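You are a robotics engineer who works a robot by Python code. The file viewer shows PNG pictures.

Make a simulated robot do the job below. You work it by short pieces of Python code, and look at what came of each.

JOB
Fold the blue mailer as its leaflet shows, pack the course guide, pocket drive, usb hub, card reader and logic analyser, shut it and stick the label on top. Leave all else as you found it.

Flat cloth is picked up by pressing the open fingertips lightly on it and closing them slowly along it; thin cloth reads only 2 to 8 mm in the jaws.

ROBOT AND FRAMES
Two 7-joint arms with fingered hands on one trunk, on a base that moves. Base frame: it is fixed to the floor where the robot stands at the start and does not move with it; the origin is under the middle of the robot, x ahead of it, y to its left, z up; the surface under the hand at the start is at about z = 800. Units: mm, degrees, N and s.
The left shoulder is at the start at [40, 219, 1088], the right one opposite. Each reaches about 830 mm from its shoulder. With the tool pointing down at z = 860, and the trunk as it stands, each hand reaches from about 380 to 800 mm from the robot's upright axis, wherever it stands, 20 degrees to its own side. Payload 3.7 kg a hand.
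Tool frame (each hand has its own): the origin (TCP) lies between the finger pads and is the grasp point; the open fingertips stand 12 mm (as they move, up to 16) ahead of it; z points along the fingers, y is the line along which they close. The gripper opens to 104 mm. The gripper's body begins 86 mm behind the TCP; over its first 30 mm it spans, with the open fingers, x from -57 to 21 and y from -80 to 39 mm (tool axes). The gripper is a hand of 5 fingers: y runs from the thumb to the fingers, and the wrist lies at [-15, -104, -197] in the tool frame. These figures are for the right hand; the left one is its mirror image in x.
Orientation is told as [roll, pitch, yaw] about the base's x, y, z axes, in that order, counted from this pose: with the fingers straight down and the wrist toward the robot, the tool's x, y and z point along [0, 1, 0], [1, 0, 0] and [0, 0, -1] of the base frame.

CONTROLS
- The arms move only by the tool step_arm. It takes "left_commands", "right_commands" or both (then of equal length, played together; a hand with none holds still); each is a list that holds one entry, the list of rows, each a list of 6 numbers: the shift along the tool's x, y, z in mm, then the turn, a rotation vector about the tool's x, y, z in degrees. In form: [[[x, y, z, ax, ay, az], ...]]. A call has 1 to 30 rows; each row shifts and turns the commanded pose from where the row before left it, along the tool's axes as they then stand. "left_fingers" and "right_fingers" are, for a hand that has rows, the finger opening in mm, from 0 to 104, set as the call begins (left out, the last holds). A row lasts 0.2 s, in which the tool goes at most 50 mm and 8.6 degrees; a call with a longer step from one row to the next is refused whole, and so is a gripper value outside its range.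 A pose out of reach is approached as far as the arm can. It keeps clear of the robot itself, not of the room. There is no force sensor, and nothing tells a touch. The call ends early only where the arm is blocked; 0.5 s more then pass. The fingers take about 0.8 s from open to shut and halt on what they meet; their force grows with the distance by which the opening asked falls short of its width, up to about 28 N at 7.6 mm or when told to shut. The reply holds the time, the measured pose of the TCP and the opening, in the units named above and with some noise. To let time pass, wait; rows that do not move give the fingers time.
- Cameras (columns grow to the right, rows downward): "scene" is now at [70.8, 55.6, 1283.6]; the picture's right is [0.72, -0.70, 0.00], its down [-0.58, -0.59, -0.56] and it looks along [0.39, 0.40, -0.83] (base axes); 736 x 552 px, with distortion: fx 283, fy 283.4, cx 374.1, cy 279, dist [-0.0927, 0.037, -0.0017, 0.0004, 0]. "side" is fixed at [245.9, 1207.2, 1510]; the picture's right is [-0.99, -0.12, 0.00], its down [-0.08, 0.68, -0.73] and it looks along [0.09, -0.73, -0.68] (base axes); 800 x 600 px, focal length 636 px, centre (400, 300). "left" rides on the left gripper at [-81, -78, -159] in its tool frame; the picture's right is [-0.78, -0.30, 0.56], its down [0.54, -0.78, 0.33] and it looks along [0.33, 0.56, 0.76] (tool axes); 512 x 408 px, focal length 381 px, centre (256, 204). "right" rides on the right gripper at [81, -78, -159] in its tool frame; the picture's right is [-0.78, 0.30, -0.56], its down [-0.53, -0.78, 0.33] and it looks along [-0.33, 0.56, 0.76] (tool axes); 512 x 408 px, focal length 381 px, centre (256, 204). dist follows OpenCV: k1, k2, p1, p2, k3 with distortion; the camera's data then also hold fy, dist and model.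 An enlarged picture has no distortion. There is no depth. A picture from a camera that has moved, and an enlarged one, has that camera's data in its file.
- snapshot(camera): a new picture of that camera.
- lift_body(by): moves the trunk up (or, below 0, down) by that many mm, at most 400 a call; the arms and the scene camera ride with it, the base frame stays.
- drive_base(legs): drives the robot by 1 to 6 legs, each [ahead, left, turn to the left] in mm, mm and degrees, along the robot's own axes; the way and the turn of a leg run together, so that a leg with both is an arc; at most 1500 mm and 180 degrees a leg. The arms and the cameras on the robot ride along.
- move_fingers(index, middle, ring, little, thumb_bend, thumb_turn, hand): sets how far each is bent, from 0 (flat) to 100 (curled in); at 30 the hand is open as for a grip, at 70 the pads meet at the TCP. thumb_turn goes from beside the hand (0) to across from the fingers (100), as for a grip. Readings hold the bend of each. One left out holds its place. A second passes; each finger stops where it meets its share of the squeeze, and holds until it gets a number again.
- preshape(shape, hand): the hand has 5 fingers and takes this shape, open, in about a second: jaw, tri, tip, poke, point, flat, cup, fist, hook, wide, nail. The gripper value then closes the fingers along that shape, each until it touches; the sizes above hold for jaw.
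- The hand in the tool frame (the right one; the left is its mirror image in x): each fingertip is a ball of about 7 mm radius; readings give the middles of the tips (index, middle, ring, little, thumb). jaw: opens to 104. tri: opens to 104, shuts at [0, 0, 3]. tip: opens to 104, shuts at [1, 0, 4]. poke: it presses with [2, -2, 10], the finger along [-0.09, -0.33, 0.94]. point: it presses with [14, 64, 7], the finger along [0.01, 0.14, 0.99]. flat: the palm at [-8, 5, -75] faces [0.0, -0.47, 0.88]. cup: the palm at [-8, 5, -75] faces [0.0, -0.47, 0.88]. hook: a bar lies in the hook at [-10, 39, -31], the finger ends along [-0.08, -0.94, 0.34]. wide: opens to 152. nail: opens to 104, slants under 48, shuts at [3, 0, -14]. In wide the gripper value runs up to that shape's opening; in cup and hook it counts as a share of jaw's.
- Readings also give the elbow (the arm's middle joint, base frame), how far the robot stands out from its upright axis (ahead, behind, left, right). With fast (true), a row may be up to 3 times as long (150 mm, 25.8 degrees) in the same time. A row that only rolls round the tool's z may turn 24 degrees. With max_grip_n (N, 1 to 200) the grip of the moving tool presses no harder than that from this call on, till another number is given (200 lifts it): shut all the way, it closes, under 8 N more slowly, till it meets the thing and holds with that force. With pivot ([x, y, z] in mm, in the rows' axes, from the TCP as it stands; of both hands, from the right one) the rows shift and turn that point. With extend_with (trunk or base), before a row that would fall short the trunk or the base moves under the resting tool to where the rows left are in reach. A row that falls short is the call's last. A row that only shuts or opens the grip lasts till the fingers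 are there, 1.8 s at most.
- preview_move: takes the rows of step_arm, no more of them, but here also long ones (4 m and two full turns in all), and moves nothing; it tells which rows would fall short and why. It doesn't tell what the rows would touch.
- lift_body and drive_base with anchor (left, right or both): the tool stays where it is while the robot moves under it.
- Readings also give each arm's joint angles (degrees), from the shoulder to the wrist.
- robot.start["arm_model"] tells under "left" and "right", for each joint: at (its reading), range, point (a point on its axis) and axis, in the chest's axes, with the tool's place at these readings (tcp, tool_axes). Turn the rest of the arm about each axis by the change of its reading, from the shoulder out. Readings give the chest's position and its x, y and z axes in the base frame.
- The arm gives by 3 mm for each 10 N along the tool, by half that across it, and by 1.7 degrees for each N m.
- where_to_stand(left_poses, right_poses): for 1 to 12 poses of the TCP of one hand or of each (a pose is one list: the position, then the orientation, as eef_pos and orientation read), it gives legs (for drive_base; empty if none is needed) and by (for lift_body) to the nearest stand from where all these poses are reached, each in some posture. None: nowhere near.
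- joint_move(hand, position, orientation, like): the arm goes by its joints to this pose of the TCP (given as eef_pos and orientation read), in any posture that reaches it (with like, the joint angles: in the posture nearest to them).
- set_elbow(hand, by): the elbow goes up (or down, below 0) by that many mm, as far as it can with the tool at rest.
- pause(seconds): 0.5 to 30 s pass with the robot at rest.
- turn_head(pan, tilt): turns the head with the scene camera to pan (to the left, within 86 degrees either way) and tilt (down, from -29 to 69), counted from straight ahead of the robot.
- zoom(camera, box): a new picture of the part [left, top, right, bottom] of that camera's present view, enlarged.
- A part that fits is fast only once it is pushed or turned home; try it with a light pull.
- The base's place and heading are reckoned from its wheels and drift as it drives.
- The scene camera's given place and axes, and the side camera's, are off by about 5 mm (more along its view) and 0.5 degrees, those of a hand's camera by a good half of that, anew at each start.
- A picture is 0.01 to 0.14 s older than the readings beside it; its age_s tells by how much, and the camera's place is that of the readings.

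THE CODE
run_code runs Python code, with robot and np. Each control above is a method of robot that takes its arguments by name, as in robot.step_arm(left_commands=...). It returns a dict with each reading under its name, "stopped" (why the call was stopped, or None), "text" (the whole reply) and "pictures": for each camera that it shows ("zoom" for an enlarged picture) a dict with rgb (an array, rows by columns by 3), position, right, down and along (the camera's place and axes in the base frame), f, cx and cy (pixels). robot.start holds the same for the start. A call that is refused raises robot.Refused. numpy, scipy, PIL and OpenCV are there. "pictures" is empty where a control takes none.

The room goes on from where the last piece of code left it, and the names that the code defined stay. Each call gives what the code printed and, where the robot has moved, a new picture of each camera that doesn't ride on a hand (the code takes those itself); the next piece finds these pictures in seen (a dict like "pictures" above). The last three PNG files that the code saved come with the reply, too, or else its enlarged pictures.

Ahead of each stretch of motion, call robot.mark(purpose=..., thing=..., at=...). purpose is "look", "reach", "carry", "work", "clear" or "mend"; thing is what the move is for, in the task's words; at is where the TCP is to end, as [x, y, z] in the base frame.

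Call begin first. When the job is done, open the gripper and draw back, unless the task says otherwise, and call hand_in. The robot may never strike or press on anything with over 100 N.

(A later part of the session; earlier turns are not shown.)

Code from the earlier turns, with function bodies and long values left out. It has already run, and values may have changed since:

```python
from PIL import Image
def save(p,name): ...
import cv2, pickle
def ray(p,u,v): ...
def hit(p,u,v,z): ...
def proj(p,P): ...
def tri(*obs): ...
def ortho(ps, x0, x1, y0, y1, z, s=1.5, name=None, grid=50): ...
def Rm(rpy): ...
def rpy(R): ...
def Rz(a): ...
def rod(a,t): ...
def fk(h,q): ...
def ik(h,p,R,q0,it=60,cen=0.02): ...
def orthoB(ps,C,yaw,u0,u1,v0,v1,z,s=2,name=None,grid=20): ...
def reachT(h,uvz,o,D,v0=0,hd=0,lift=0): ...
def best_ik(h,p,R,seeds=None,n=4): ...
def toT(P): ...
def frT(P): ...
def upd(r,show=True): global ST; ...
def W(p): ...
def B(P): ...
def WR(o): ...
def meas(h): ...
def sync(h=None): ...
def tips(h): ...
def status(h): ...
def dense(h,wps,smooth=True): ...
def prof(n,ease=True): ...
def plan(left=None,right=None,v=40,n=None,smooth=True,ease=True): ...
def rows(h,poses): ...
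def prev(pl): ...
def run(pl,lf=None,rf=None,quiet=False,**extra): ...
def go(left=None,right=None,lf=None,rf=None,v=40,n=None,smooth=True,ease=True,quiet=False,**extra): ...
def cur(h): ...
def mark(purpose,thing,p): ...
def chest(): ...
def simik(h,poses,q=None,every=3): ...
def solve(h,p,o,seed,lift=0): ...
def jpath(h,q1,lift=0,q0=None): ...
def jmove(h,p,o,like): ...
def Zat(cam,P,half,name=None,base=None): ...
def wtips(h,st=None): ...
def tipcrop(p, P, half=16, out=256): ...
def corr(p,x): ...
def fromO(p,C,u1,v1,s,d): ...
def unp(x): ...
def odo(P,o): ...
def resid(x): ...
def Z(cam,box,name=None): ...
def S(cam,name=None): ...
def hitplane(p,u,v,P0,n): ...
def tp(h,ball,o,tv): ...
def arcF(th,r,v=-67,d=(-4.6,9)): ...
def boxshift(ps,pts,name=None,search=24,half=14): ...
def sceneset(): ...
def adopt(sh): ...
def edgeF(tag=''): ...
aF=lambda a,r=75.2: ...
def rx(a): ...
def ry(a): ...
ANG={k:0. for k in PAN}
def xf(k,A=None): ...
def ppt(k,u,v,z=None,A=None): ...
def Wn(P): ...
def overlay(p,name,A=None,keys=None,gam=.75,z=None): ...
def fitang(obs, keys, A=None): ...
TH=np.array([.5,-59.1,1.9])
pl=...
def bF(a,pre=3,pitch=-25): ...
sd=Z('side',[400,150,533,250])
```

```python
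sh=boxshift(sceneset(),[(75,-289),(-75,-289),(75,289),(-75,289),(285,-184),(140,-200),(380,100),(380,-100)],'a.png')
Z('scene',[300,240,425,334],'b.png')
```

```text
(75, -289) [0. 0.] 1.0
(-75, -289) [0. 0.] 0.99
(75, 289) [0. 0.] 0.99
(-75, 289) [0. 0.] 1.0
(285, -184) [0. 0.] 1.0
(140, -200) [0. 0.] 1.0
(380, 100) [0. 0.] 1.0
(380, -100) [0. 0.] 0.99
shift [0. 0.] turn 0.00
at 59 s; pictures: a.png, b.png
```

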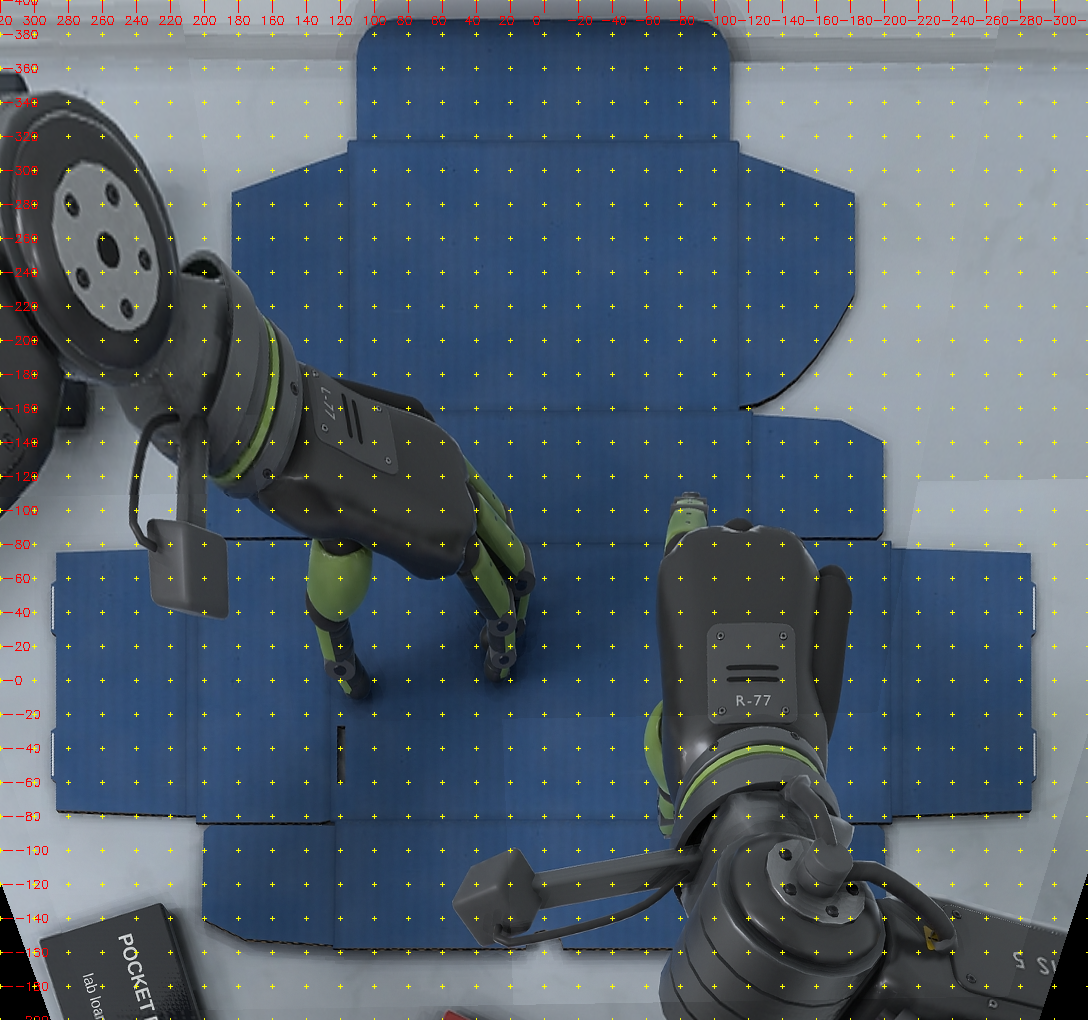

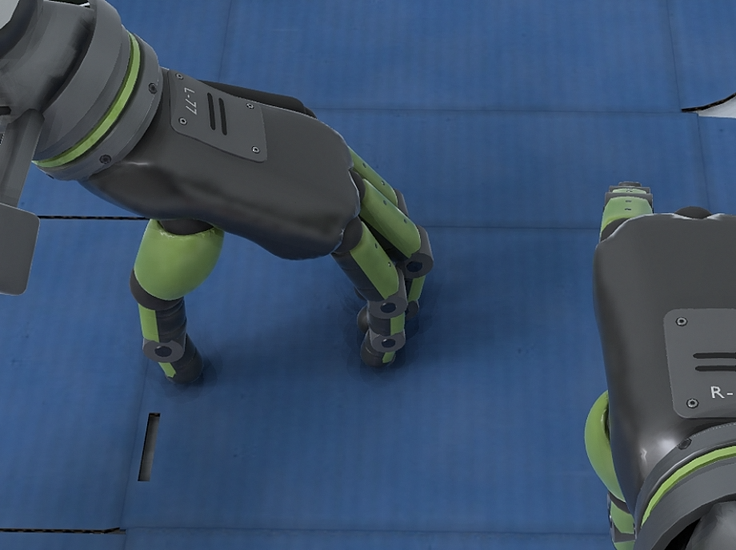

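```python
mark('mend','blue mailer front wall',tp('right',[-162.7,-69,807],[0,-3,0],TH)[0])
go(right=[tp('right',[-165,-69,850],[0,-15,0],TH),tp('right',[-174,-69,825],[0,-6,0],TH),tp('right',[-173,-69,806.7],[0,-3,0],TH)],n=8)
go(right=[tp('right',[-162.7,-69,806.5],[0,-3,0],TH)],n=3)
ims=[]
def peek(th):
    ims.append(np.hstack([cv2.resize(overlay(Z('side',[430,165,500,240]),None,dict(ANG,F=th),['F']),(544,408)),overlay(Z('right',[120,270,295,408]),None,dict(ANG,F=th),['F'])]))
peek(4.5)
mark('work','blue mailer front wall',tp('right',[-159.7,-69,818.8],[0,-55,0],TH)[0])
go(right=[tp('right',[-162.3,-69,811.6],[0,-26,0],TH)],n=4,ease=False);peek(8)
go(right=[tp('right',[-161.4,-69,815],[0,-42,0],TH),tp('right',[-159.7,-69,818.8],[0,-55,0],TH)],n=5,ease=False);peek(16)
Image.fromarray(np.vstack(ims)).save('a.png')
```

```text
right: tcp[-113.3  -70.4  812. ] rpy[ 0.3 -3.3  0.1] d(meas-cmd)[ 0.8 -0.9  0.3] dang[ 0.3 -0.3  0.1] gap 92.9 q[ 36.  30. -64. 122.   8. -94.  69.] elbow[-313. -357.  928.]
   index [-55.6 -70.2 813.2] mid [-119.7  -79.4  858.5] thumb [-173.8  -69.5  806.5] | tool [0.1, 57.7, 2.1] [1.0, -60.7, 2.0]
right: tcp[-102.6  -70.6  812.4] rpy[ 0.2 -3.3  0.1] d(meas-cmd)[ 1.2 -1.1  0.9] dang[ 0.2 -0.3  0.1] gap 97.8 q[ 37.  29. -63. 120.   9. -92.  68.] elbow[-311. -354.  934.]
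   index [-44.8 -70.4 813.6] mid [-108.9  -79.5  858.9] thumb [-165.8  -70.8  808.6] | tool [0.1, 57.7, 2.1] [-0.1, -63.4, 0.2]
right: tcp[-110.7  -69.1  838.8] rpy[  0.2 -25.7   0.2] d(meas-cmd)[-0.7  0.4 -0.4] dang[0.2 0.3 0.3] gap 97.8 q[ 31.  32. -74. 128. -22. -90.  76.] elbow[-339. -369.  924.]
   index [-57.8 -68.8 861.9] mid [-134.3  -78.   879.3] thumb [-163.6  -69.7  811.6] | tool [0.1, 57.7, 2.1] [-0.5, -59.5, 1.6]
right: tcp[-130.1  -70.2  867.3] rpy[ -0.4 -54.4   0.3] d(meas-cmd)[-2.7 -0.7 -1. ] dang[-0.2  0.6 -0. ] gap 91.7 q[ 26.  34. -87. 124. -64. -89.  89.] elbow[-367. -376.  911.]
   index [-94.8 -69.9 913. ] mid [-170.3  -78.8  891.6] thumb [-163.8  -70.2  817.2] | tool [0.1, 57.7, 2.1] [0.2, -60.4, 1.7]
at 66 s; pictures: scene, side, a.png
```

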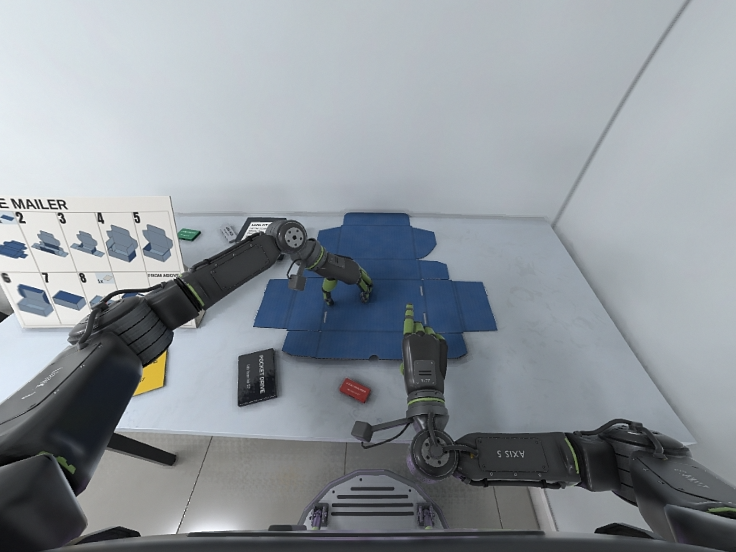

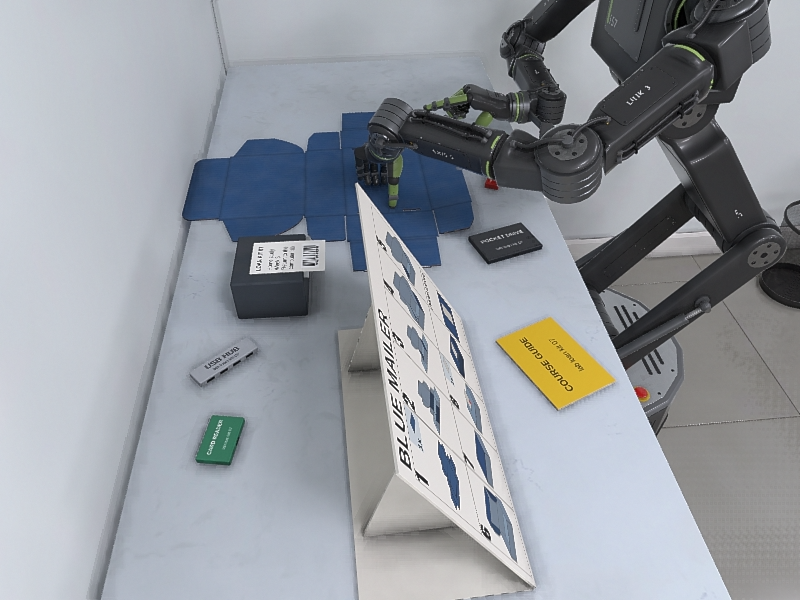

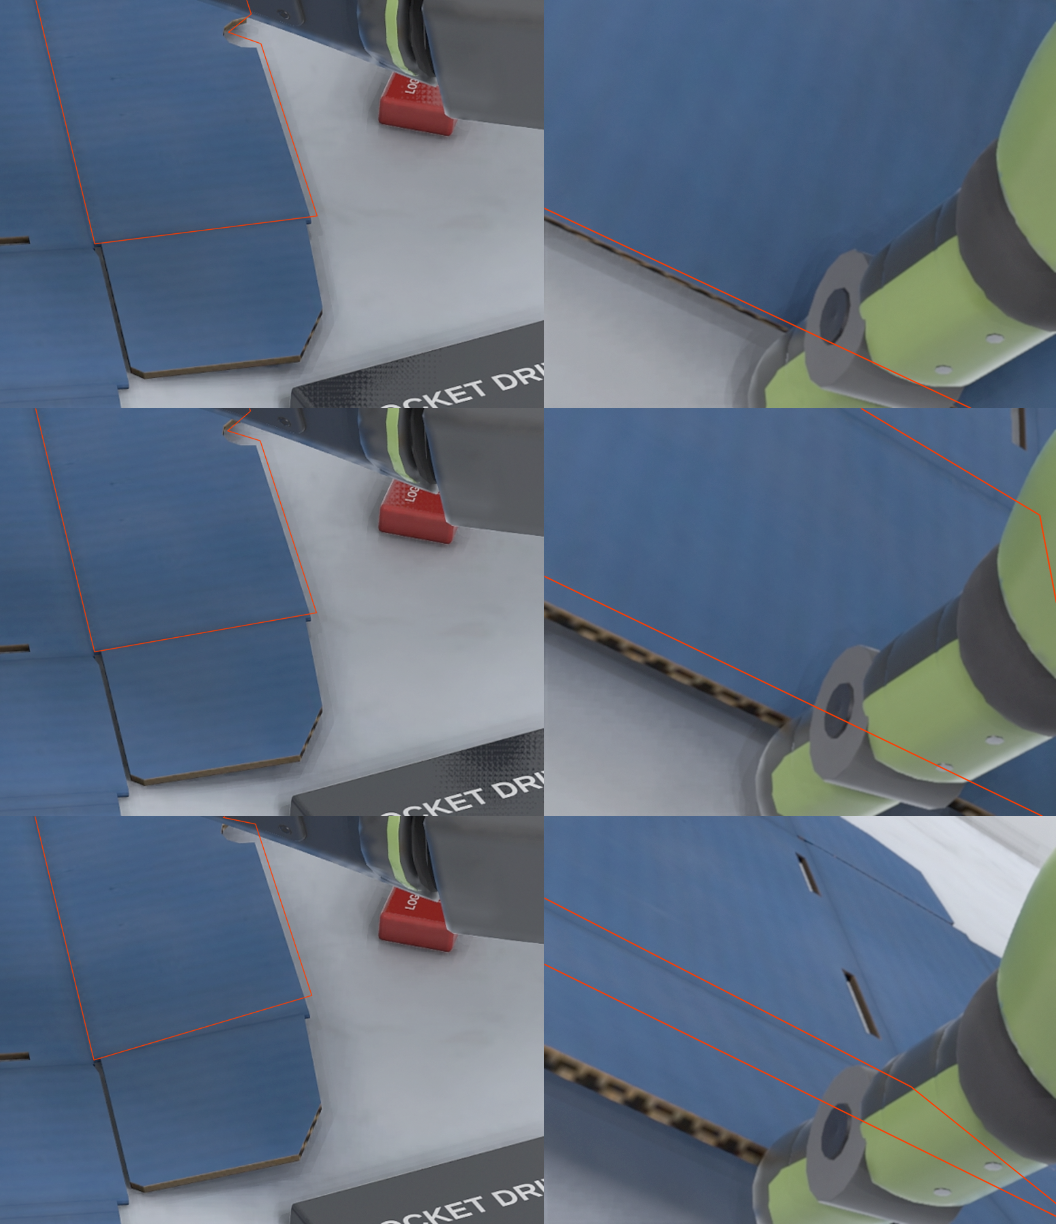

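```python
import time
ims=[]
peek(11);time.sleep(1.0);peek(11)
r=upd(robot.pause(seconds=1));status('right');peek(11)
Image.fromarray(np.vstack(ims)).save('a.png')
t=wtips('right');p=S('right')
im=overlay(Z('right',[100,290,260,408]),None,dict(ANG,F=11),['F']);Image.fromarray(im).resize((1024,816)).save('b.png')
Zat('side',t[4],67,'c.png')
```

```text
right: tcp[-127.4  -69.4  867.9] rpy[ -0.3 -54.8   0.3] d(meas-cmd)[-0.1  0.1 -0.4] dang[-0.2  0.2  0.1] gap 90.3 q[ 26.  34. -87. 123. -64. -88.  89.] elbow[-366. -376.  909.]
   index [-92.5 -69.2 913.8] mid [-167.8  -78.1  891.9] thumb [-160.9  -69.4  818.4] | tool [0.1, 57.7, 2.1] [0.2, -59.7, 1.2]
at 72 s; pictures: scene, side, a.png, b.png, c.png
```

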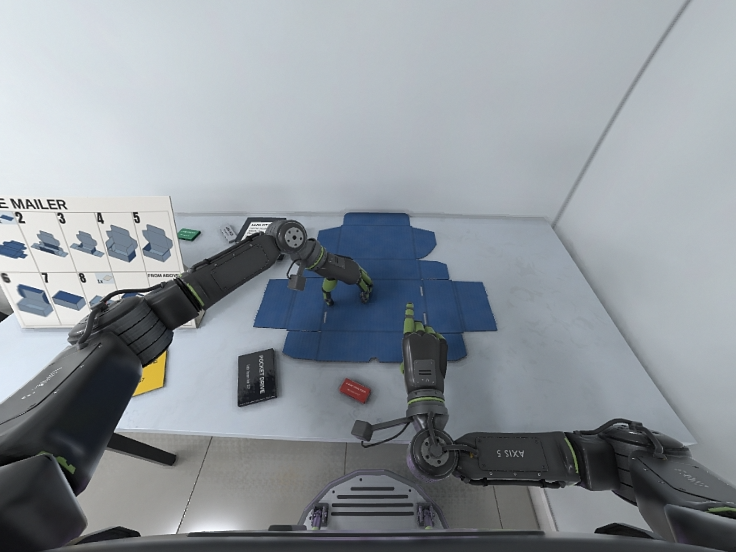

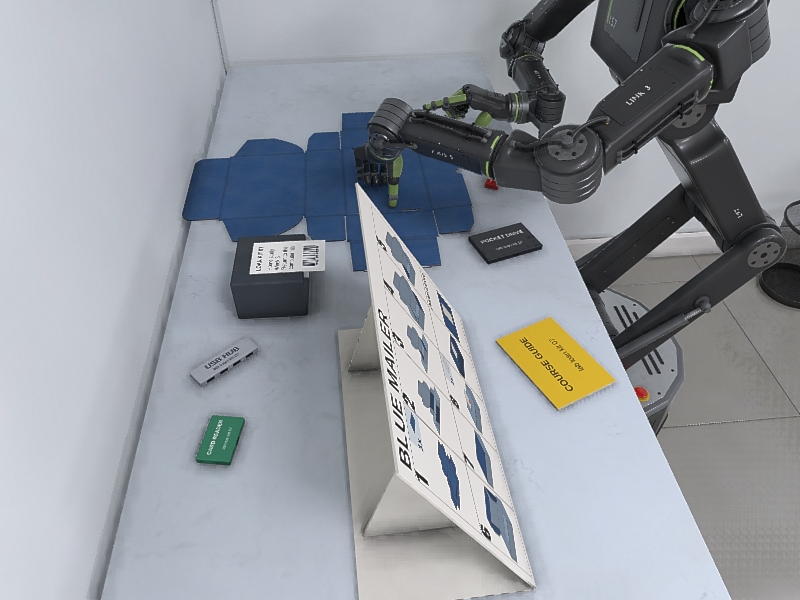

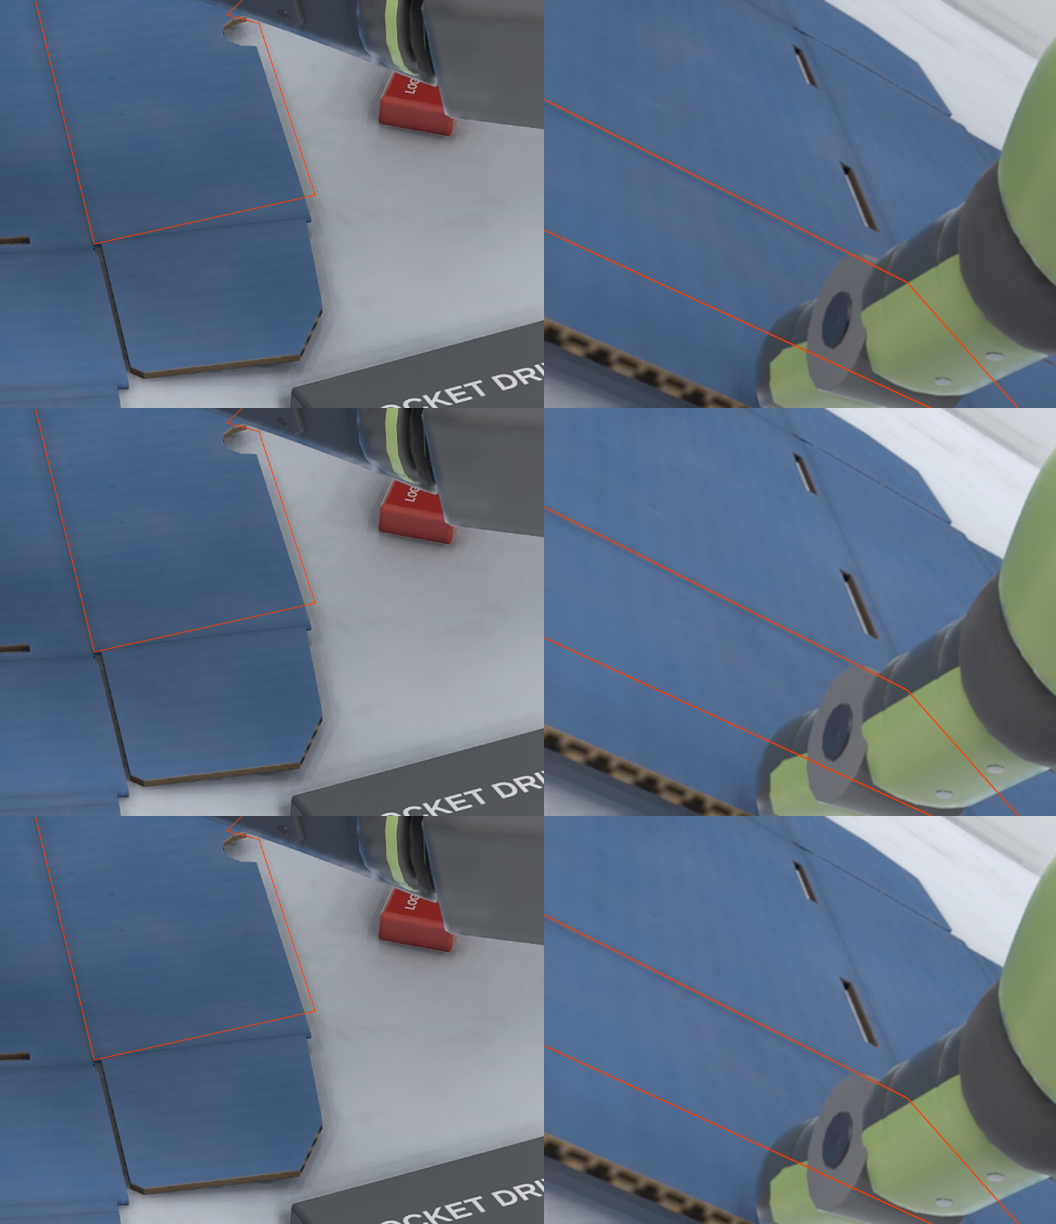

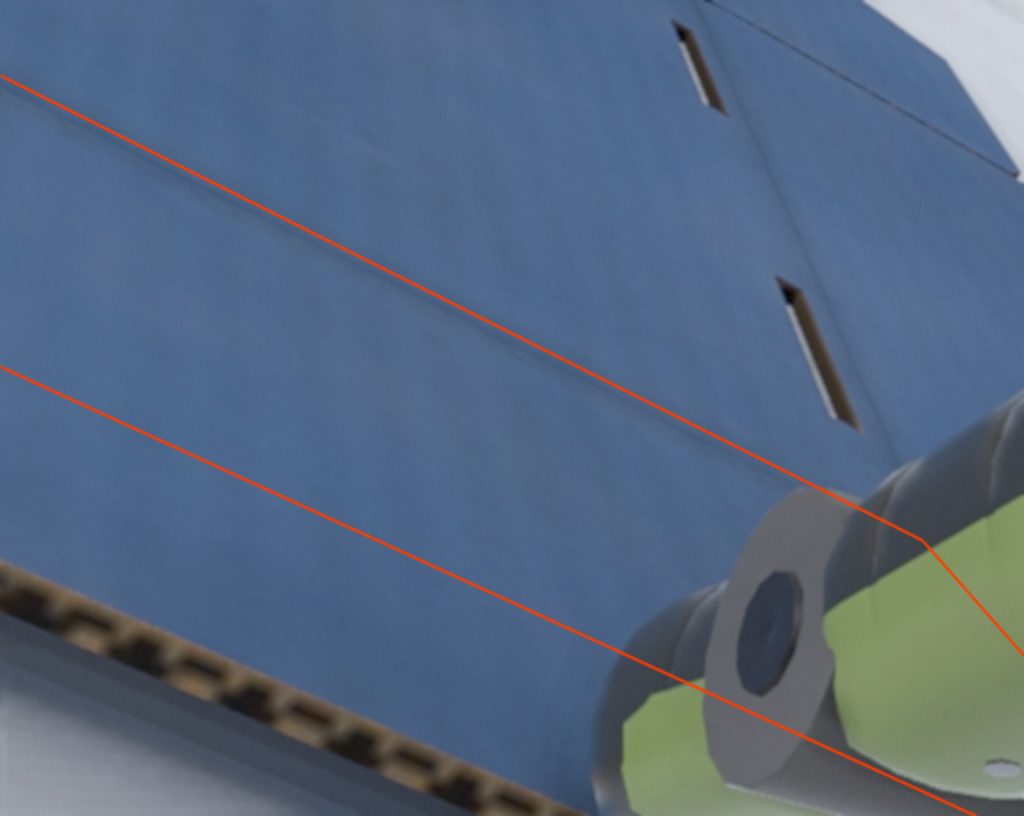

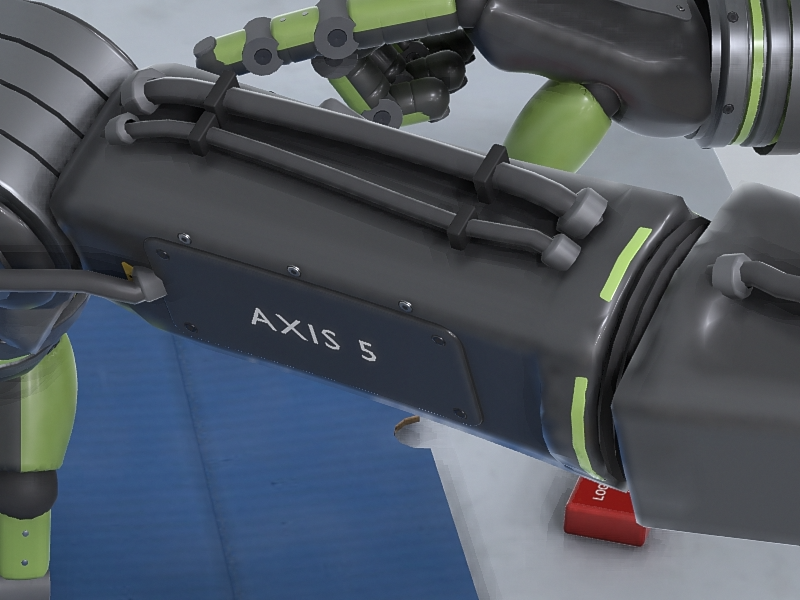

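```python
def P_(h,wps): return {h:[(W(p),WR(o)) for p,o in wps]}
mark('mend','blue mailer front wall',tp('right',[-172,-69,807],[0,-12,0],TH)[0])
go(right=[tp('right',[-174,-69,820],[0,-35,0],TH),tp('right',[-172,-69,806.7],[0,-12,0],TH)],n=8)
mark('work','blue mailer front wall',bF(110,16,-45)[0])
wp=[tp('right',[-166,-69,806.7],[0,-12,0],TH),tp('right',[-162.5,-69,807],[0,-13,0],TH),bF(14,5,-21),bF(30,6,-29),bF(48,8,-37),bF(68,13,-43),bF(88,16,-45),bF(103,16,-45),bF(110,16,-45)]
run(P_('right',wp))
S('right','a.png');overlay(Z('side',[380,150,513,250]),'c.png',dict(ANG,F=110),['floor','F','eFL','eFR']);status('left')
```

```text
right: tcp[-114.4  -67.8  821.6] rpy[  0.1 -12.   -0. ] d(meas-cmd)[0.2 1.7 0.8] dang[ 0.1 -0.   0. ] gap 90.3 q[ 34.  30. -67. 126.  -3. -93.  71.] elbow[-325. -359.  926.]
   index [-57.6 -67.7 831.5] mid [-127.8  -76.6  866.6] thumb [-172.6  -67.6  808. ] | tool [0.1, 57.7, 2.1] [0.2, -59.7, 1.2]
right: tcp[-28.5 -71.2 908.6] rpy[  0.2 -45.   -0.1] d(meas-cmd)[-0.7 -1.7  2. ] dang[ 0.1 -0.   0. ] gap 95.8 q[ 38.  32. -72. 121. -34. -80.  79.] elbow[-315. -369.  938.]
   index [ 13.8 -71.1 947.9] mid [-64.2 -80.  939.1] thumb [-70.5 -71.  865.3] | tool [0.1, 57.7, 2.1] [0.1, -60.3, 0.9]
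left: tcp[  1.9  68.6 814.3] rpy[ -0.1   0.  -80. ] d(meas-cmd)[ 2.4 -0.9  3.8] dang[-0.   0.1 -0. ] gap 66.7 q[ 62.  27. -69.  72.  90. -61. -47.] elbow[-241.  349. 1026.]
   index [  2.9  27.1 810.7] mid [ 19.6  29.5 810.9] thumb [ -5.9 108.3 812.2] | tool [-6.3, 41.0, 3.6] [-0.8, -40.5, 2.1]
at 77 s; pictures: scene, side, a.png, c.png
```

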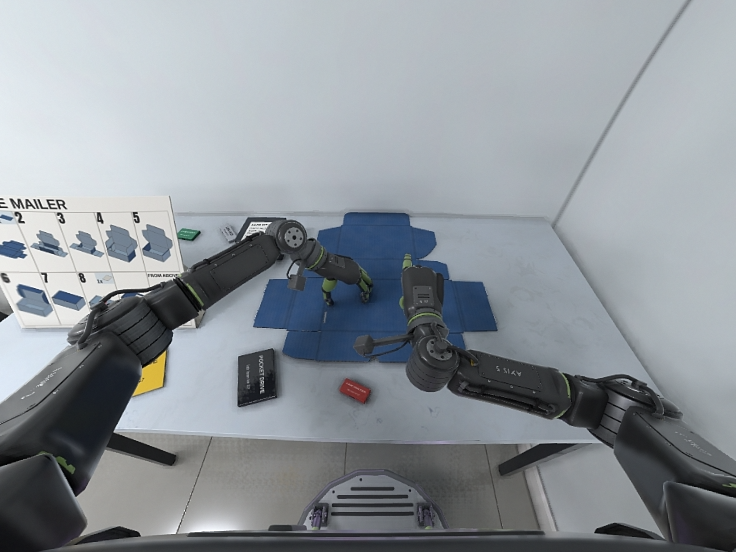

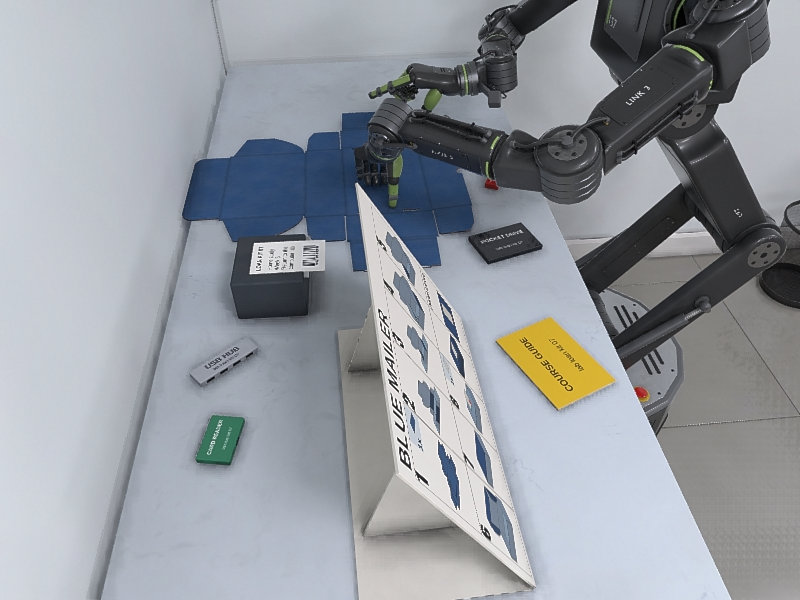

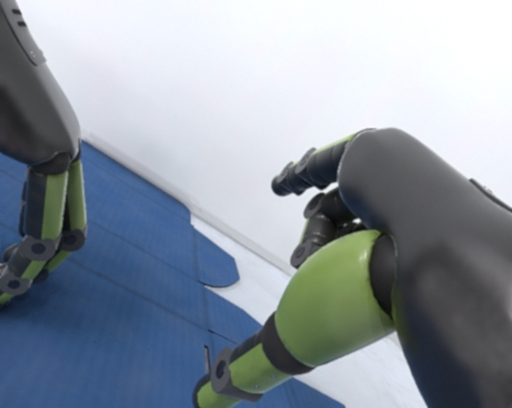

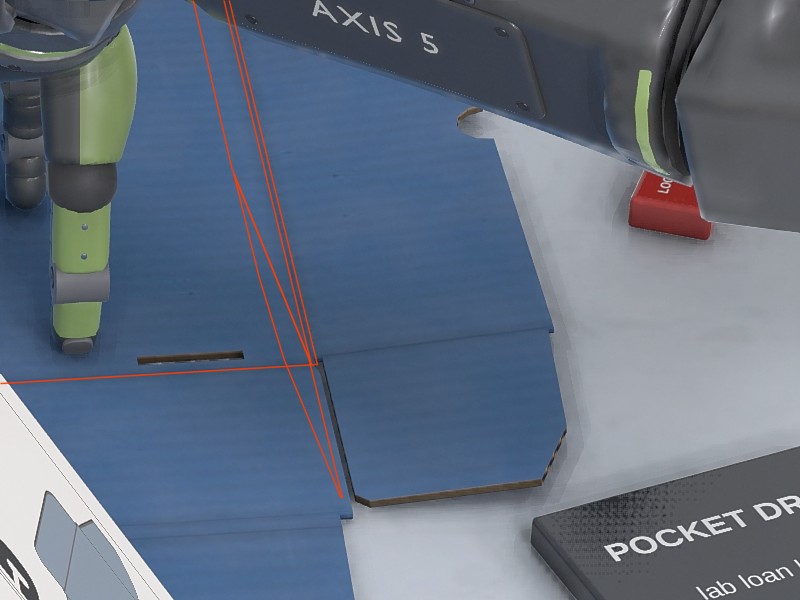

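```python
mark('mend','blue mailer front wall',tp('right',[-172,-69,807],[0,-3,0],TH)[0])
go(left=[([0,69.5,832],[0,0,-80])],right=[tp('right',[-140,-69,850],[0,-25,0],TH),tp('right',[-173,-69,825],[0,-8,0],TH),tp('right',[-172,-69,806.7],[0,-3,0],TH)],n=10,lf=80)
mark('work','blue mailer front wall',tp('right',[-158,-69,811],[0,-55,0],TH)[0])
wp=[tp('right',[u,-69,z],[0,p,0],TH) for u,z,p in ((-167,806.7,-3),(-163.5,806.7,-4),(-163,806.8,-12),(-162.7,807.2,-20),(-162.3,808.3,-28),(-161.7,809.2,-36),(-161,809.8,-44),(-160,810.3,-52),(-158.5,810.5,-56))]
run(P_('right',wp))
ims=[];peek(10);Image.fromarray(np.vstack(ims)).save('a.png');S('right','b.png')
```

```text
left: tcp[ -1.1  70.3 832.3] rpy[ -0.2   0.  -79.9] d(meas-cmd)[-1.1  0.8  0.3] dang[-0.   0.2  0.1] gap 80.6 q[ 63.  28. -69.  74.  90. -63. -45.] elbow[-240.  356. 1034.]
   index [  1.5  22.6 827.6] mid [ 18.2  25.9 828.3] thumb [ -9.6 117.5 829.5] | tool [-5.7, 47.4, 4.7] [0.0, -48.0, 2.8]
right: tcp[-112.4  -69.9  812.7] rpy[-0.  -2.6 -0.2] d(meas-cmd)[ 0.7 -0.4  1. ] dang[ 0.   0.4 -0.2] gap 95.8 q[ 35.  29. -63. 122.   8. -94.  67.] elbow[-317. -355.  932.]
   index [-54.6 -70.  813.2] mid [-118.2  -78.6  859.3] thumb [-172.6  -69.6  809.1] | tool [0.1, 57.7, 2.1] [0.1, -60.3, 0.9]
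right: tcp[-128.3  -68.1  860.7] rpy[  0.5 -55.9  -0.5] d(meas-cmd)[-1.2  1.4  0.1] dang[ 0.3  0.1 -0.1] gap 95.8 q[ 23.  33. -85. 121. -67. -87.  90.] elbow[-381. -377.  905.]
   index [-94.2 -68.3 907.3] mid [-169.1  -76.9  883.8] thumb [-159.5  -67.4  811. ] | tool [0.1, 57.7, 2.1] [0.4, -58.7, 2.0]
at 82 s; pictures: scene, side, a.png, b.png
```

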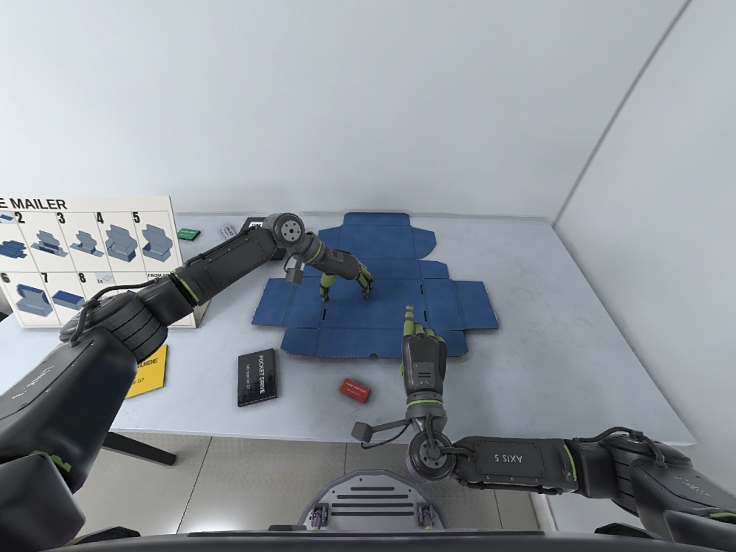

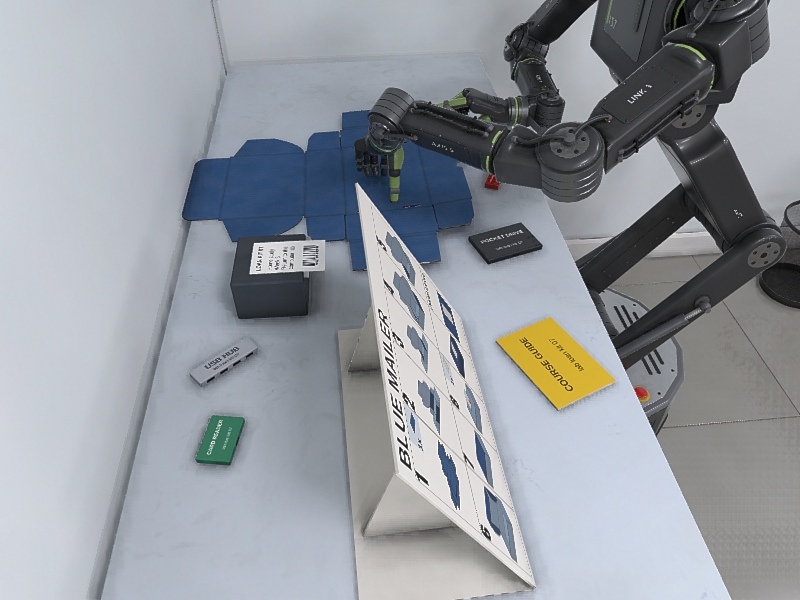

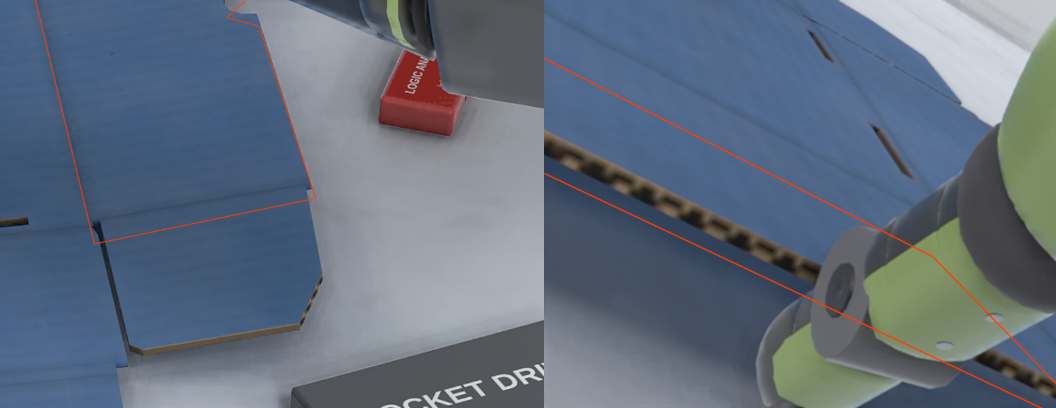

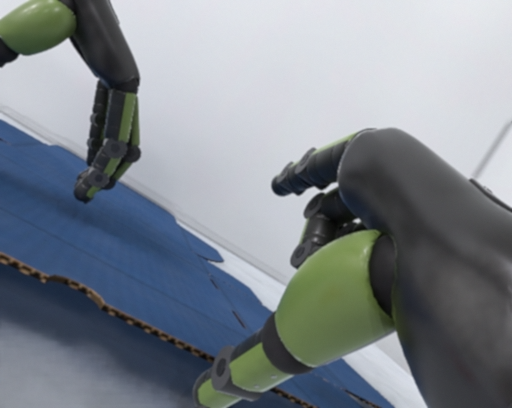

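```python
def cF(phi,r,pitch=-56,v=-69):
    t=np.radians(phi);return tp('right',[-81.3-r*np.cos(t),v,801.5+r*np.sin(t)],[0,pitch,0],TH)
mark('work','blue mailer front wall',cF(102,66,-45)[0])
go(left=[([0,50,820],[0,0,-80]),([0,48,809.8],[0,0,-80])],right=[cF(9,73)],n=5)
ims=[];peek(18);Image.fromarray(np.vstack(ims)).save('a.png')
go(right=[cF(20,70),cF(35,67),cF(50,66),cF(65,66,-53),cF(80,66,-50),cF(92,66,-47),cF(102,66,-45)],n=12)
S('right','b.png');overlay(Z('side',[380,150,513,250]),'c.png',dict(ANG,F=110),['floor','F','eFL','eFR']);status('left')
```

```text
left: tcp[  0.5  47.4 814.2] rpy[  0.1  -0.5 -79.8] d(meas-cmd)[ 0.5 -0.6  4.4] dang[-0.5 -0.2  0.2] gap 78.6 q[ 62.  24. -69.  71.  89. -61. -45.] elbow[-231.  336. 1024.]
   index [  3.3  -0.3 809.9] mid [ 18.4   6.3 811.8] thumb [ -7.5  96.8 811.6] | tool [-5.7, 47.4, 4.7] [0.9, -50.0, 2.2]
right: tcp[-122.6  -68.5  863.4] rpy[  0.1 -56.   -0.3] d(meas-cmd)[-0.7  1.   0.4] dang[ 0.1 -0.  -0.2] gap 91.4 q[ 25.  33. -86. 121. -66. -87.  91.] elbow[-368. -374.  908.]
   index [-88.6 -68.6 910.1] mid [-163.5  -77.1  886.5] thumb [-155.3  -68.1  813. ] | tool [0.1, 57.7, 2.1] [0.2, -60.1, 1.1]
right: tcp[-29.2 -69.2 909.3] rpy[  0.5 -45.   -0.3] d(meas-cmd)[-2.1  0.3  0.1] dang[ 0.4 -0.   0.1] gap 89.5 q[ 38.  32. -72. 121. -34. -81.  79.] elbow[-311. -367.  941.]
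   index [ 13.1 -69.3 948.6] mid [-64.9 -78.1 939.7] thumb [-70.3 -67.5 867.4] | tool [0.1, 57.7, 2.1] [1.5, -58.7, 0.5]
left: tcp[  1.2  45.1 814. ] rpy[  0.    0.2 -79.9] d(meas-cmd)[ 1.2 -2.9  4.2] dang[0.2 0.  0.1] gap 78.2 q[ 63.  24. -71.  71.  90. -60. -45.] elbow[-231.  336. 1029.]
   index [  3.1  -1.1 810.1] mid [ 20.4   3.6 810.6] thumb [ -5.3  86.6 809.4] | tool [-6.2, 45.9, 3.7] [0.9, -41.9, 4.7]
at 87 s; pictures: scene, side, a.png, b.png, c.png
```

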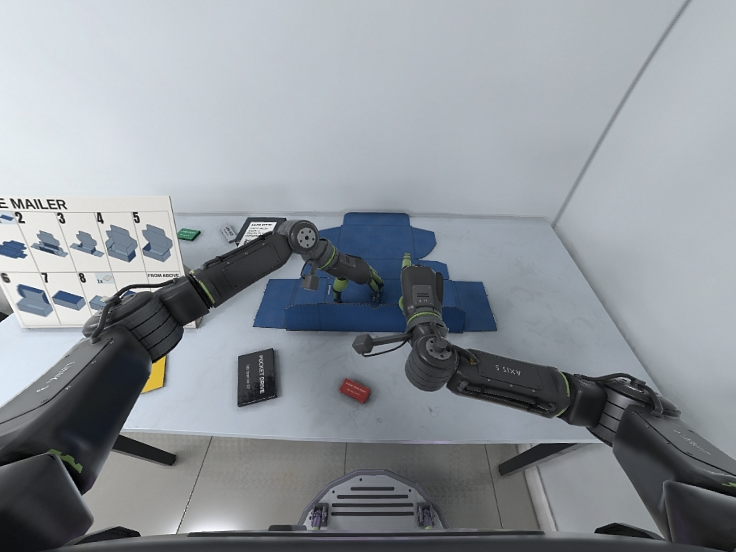

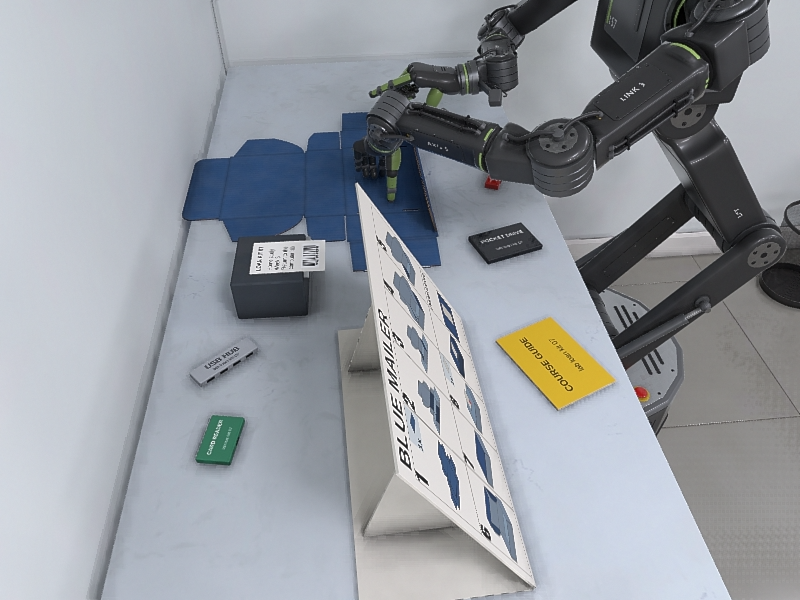

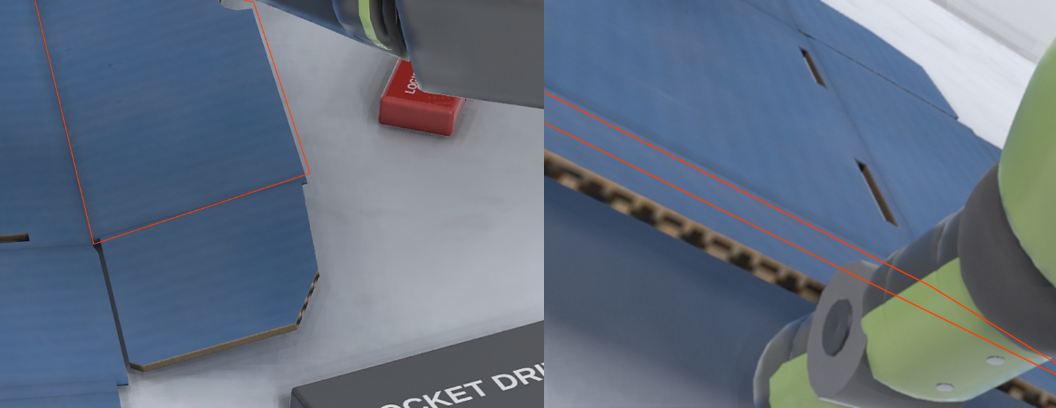

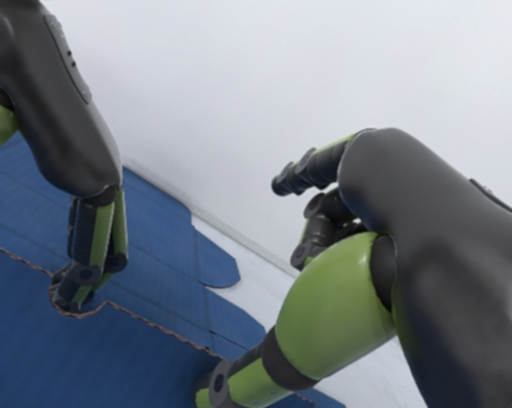

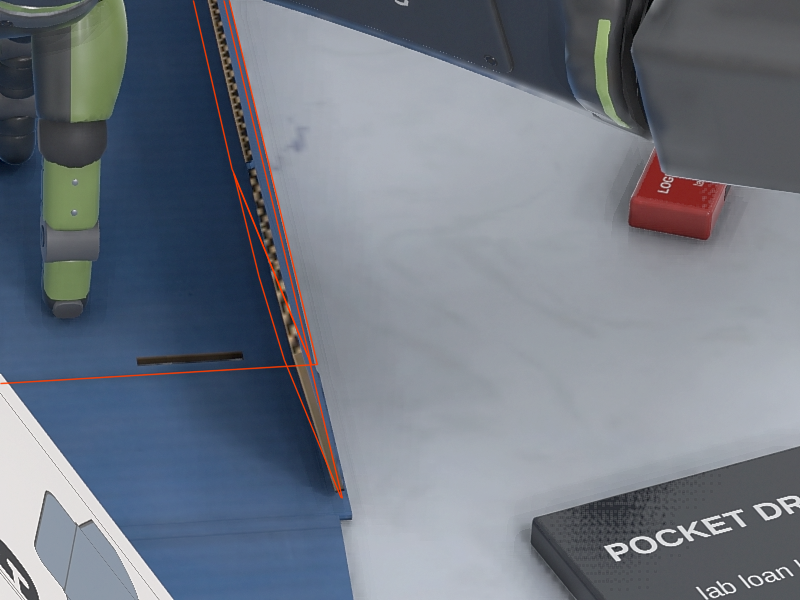

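```python
mark('clear','blue mailer front wall',cF(62,70,-45)[0])
go(right=[cF(82,67,-45),cF(62,70,-45)],n=5)
sd=Z('side',[380,150,513,250]);overlay(sd,'c.png',dict(ANG,F=90),['floor','F','eFL','eFR'])
sc=Z('scene',[245,250,505,400]);overlay(sc,'b.png',dict(ANG,F=90))
```

```text
right: tcp[-73.2 -70.7 906.5] rpy[  0.4 -45.1  -0.3] d(meas-cmd)[ 0.5 -1.2  0.1] dang[ 0.3 -0.1 -0. ] gap 87.5 q[ 33.  33. -75. 128. -40. -86.  78.] elbow[-330. -371.  930.]
   index [-31.  -70.8 945.9] mid [-109.   -79.5  936.9] thumb [-112.7  -70.   866.3] | tool [0.1, 57.7, 2.1] [0.5, -56.3, 0.4]
at 89 s; pictures: scene, side, c.png, b.png
```

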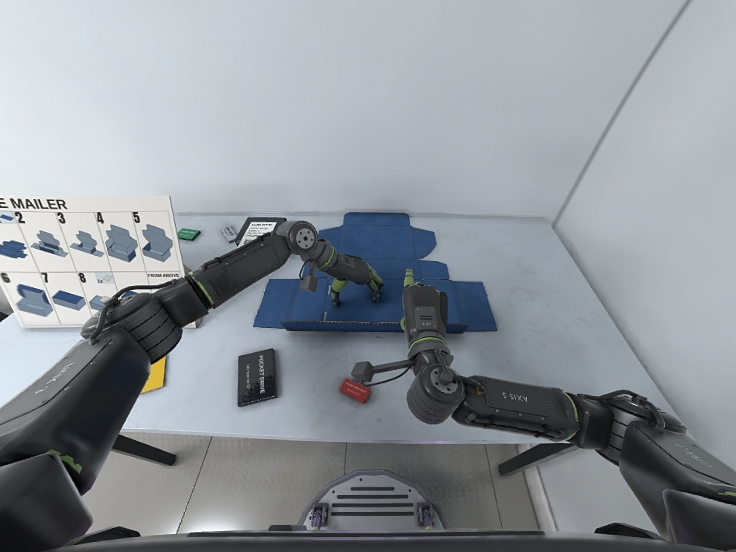

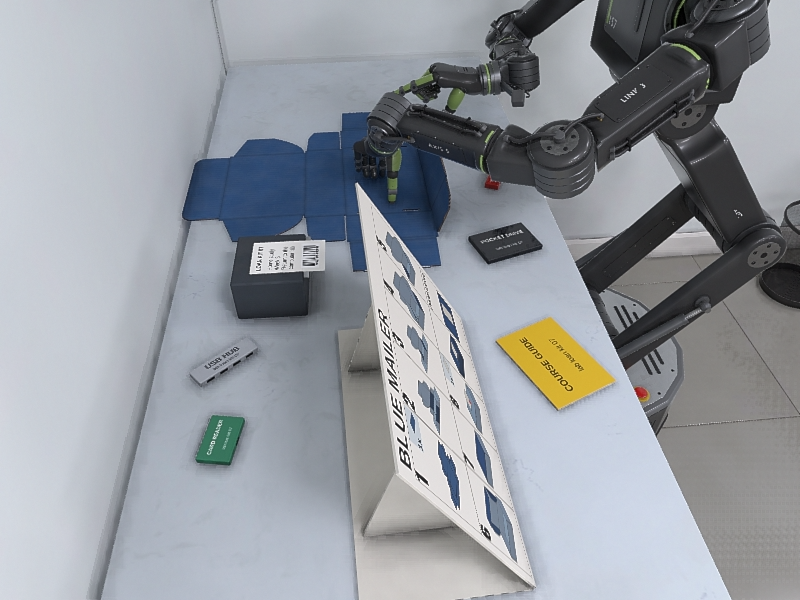

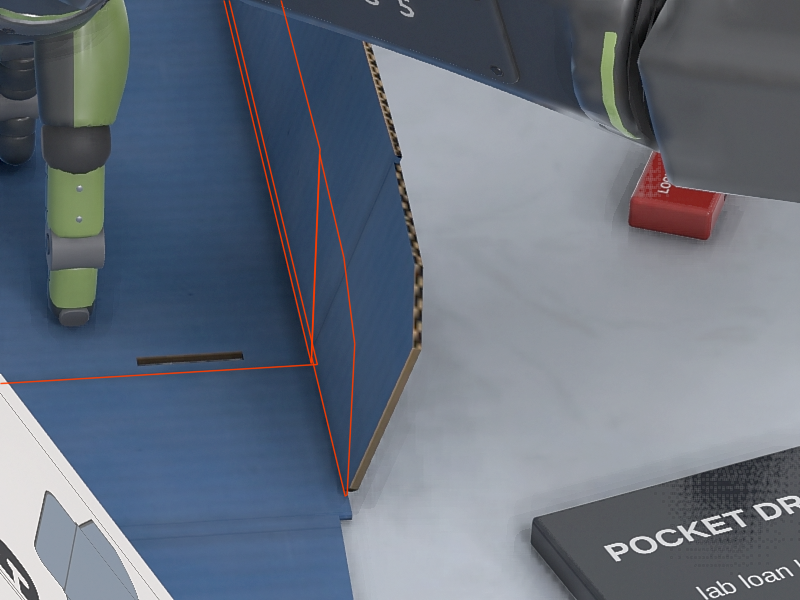

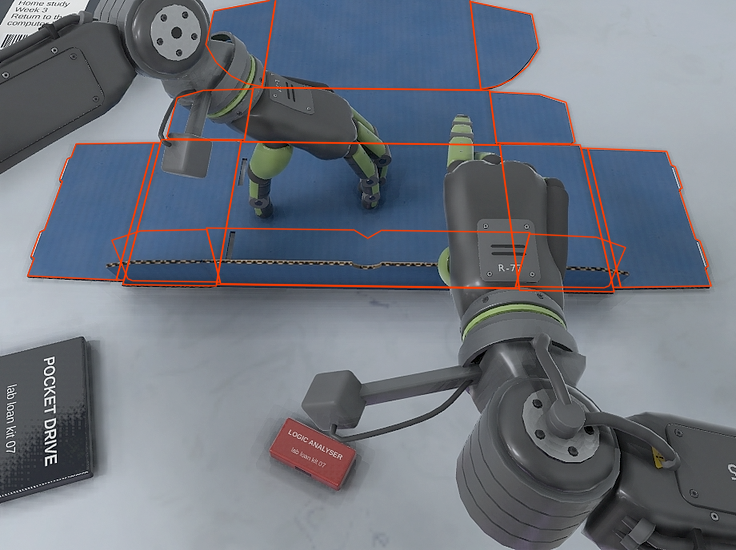

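```python
print(fitang([(sd,(395,158),'F',(-160,123.5)),(sd,(414,347),'F',(-142,200.5))],['F']))
mark('clear','blue mailer front wall',cF(42,70,-45)[0])
go(right=[cF(42,70,-45)],n=3)
sd=Z('side',[380,150,513,250]);overlay(sd,'c.png',dict(ANG,F=70),['floor','F','eFL','eFR']);S('right','a.png')
```

```text
{'F': 72.7} res mm [ 0.1 -1.5  0.3 -0.3]
{'F': np.float64(72.7284192038637)}
right: tcp[-91.6 -69.  890. ] rpy[  0.4 -45.1  -0.3] d(meas-cmd)[ 1.2  0.5 -1.5] dang[ 0.3 -0.1 -0. ] gap 92.4 q[ 31.  33. -78. 128. -44. -87.  80.] elbow[-339. -371.  925.]
   index [-49.4 -69.1 929.4] mid [-127.4  -77.9  920.4] thumb [-132.2  -69.7  846.7] | tool [0.1, 57.7, 2.1] [-0.9, -59.3, 1.8]
at 91 s; pictures: scene, side, c.png, a.png
```

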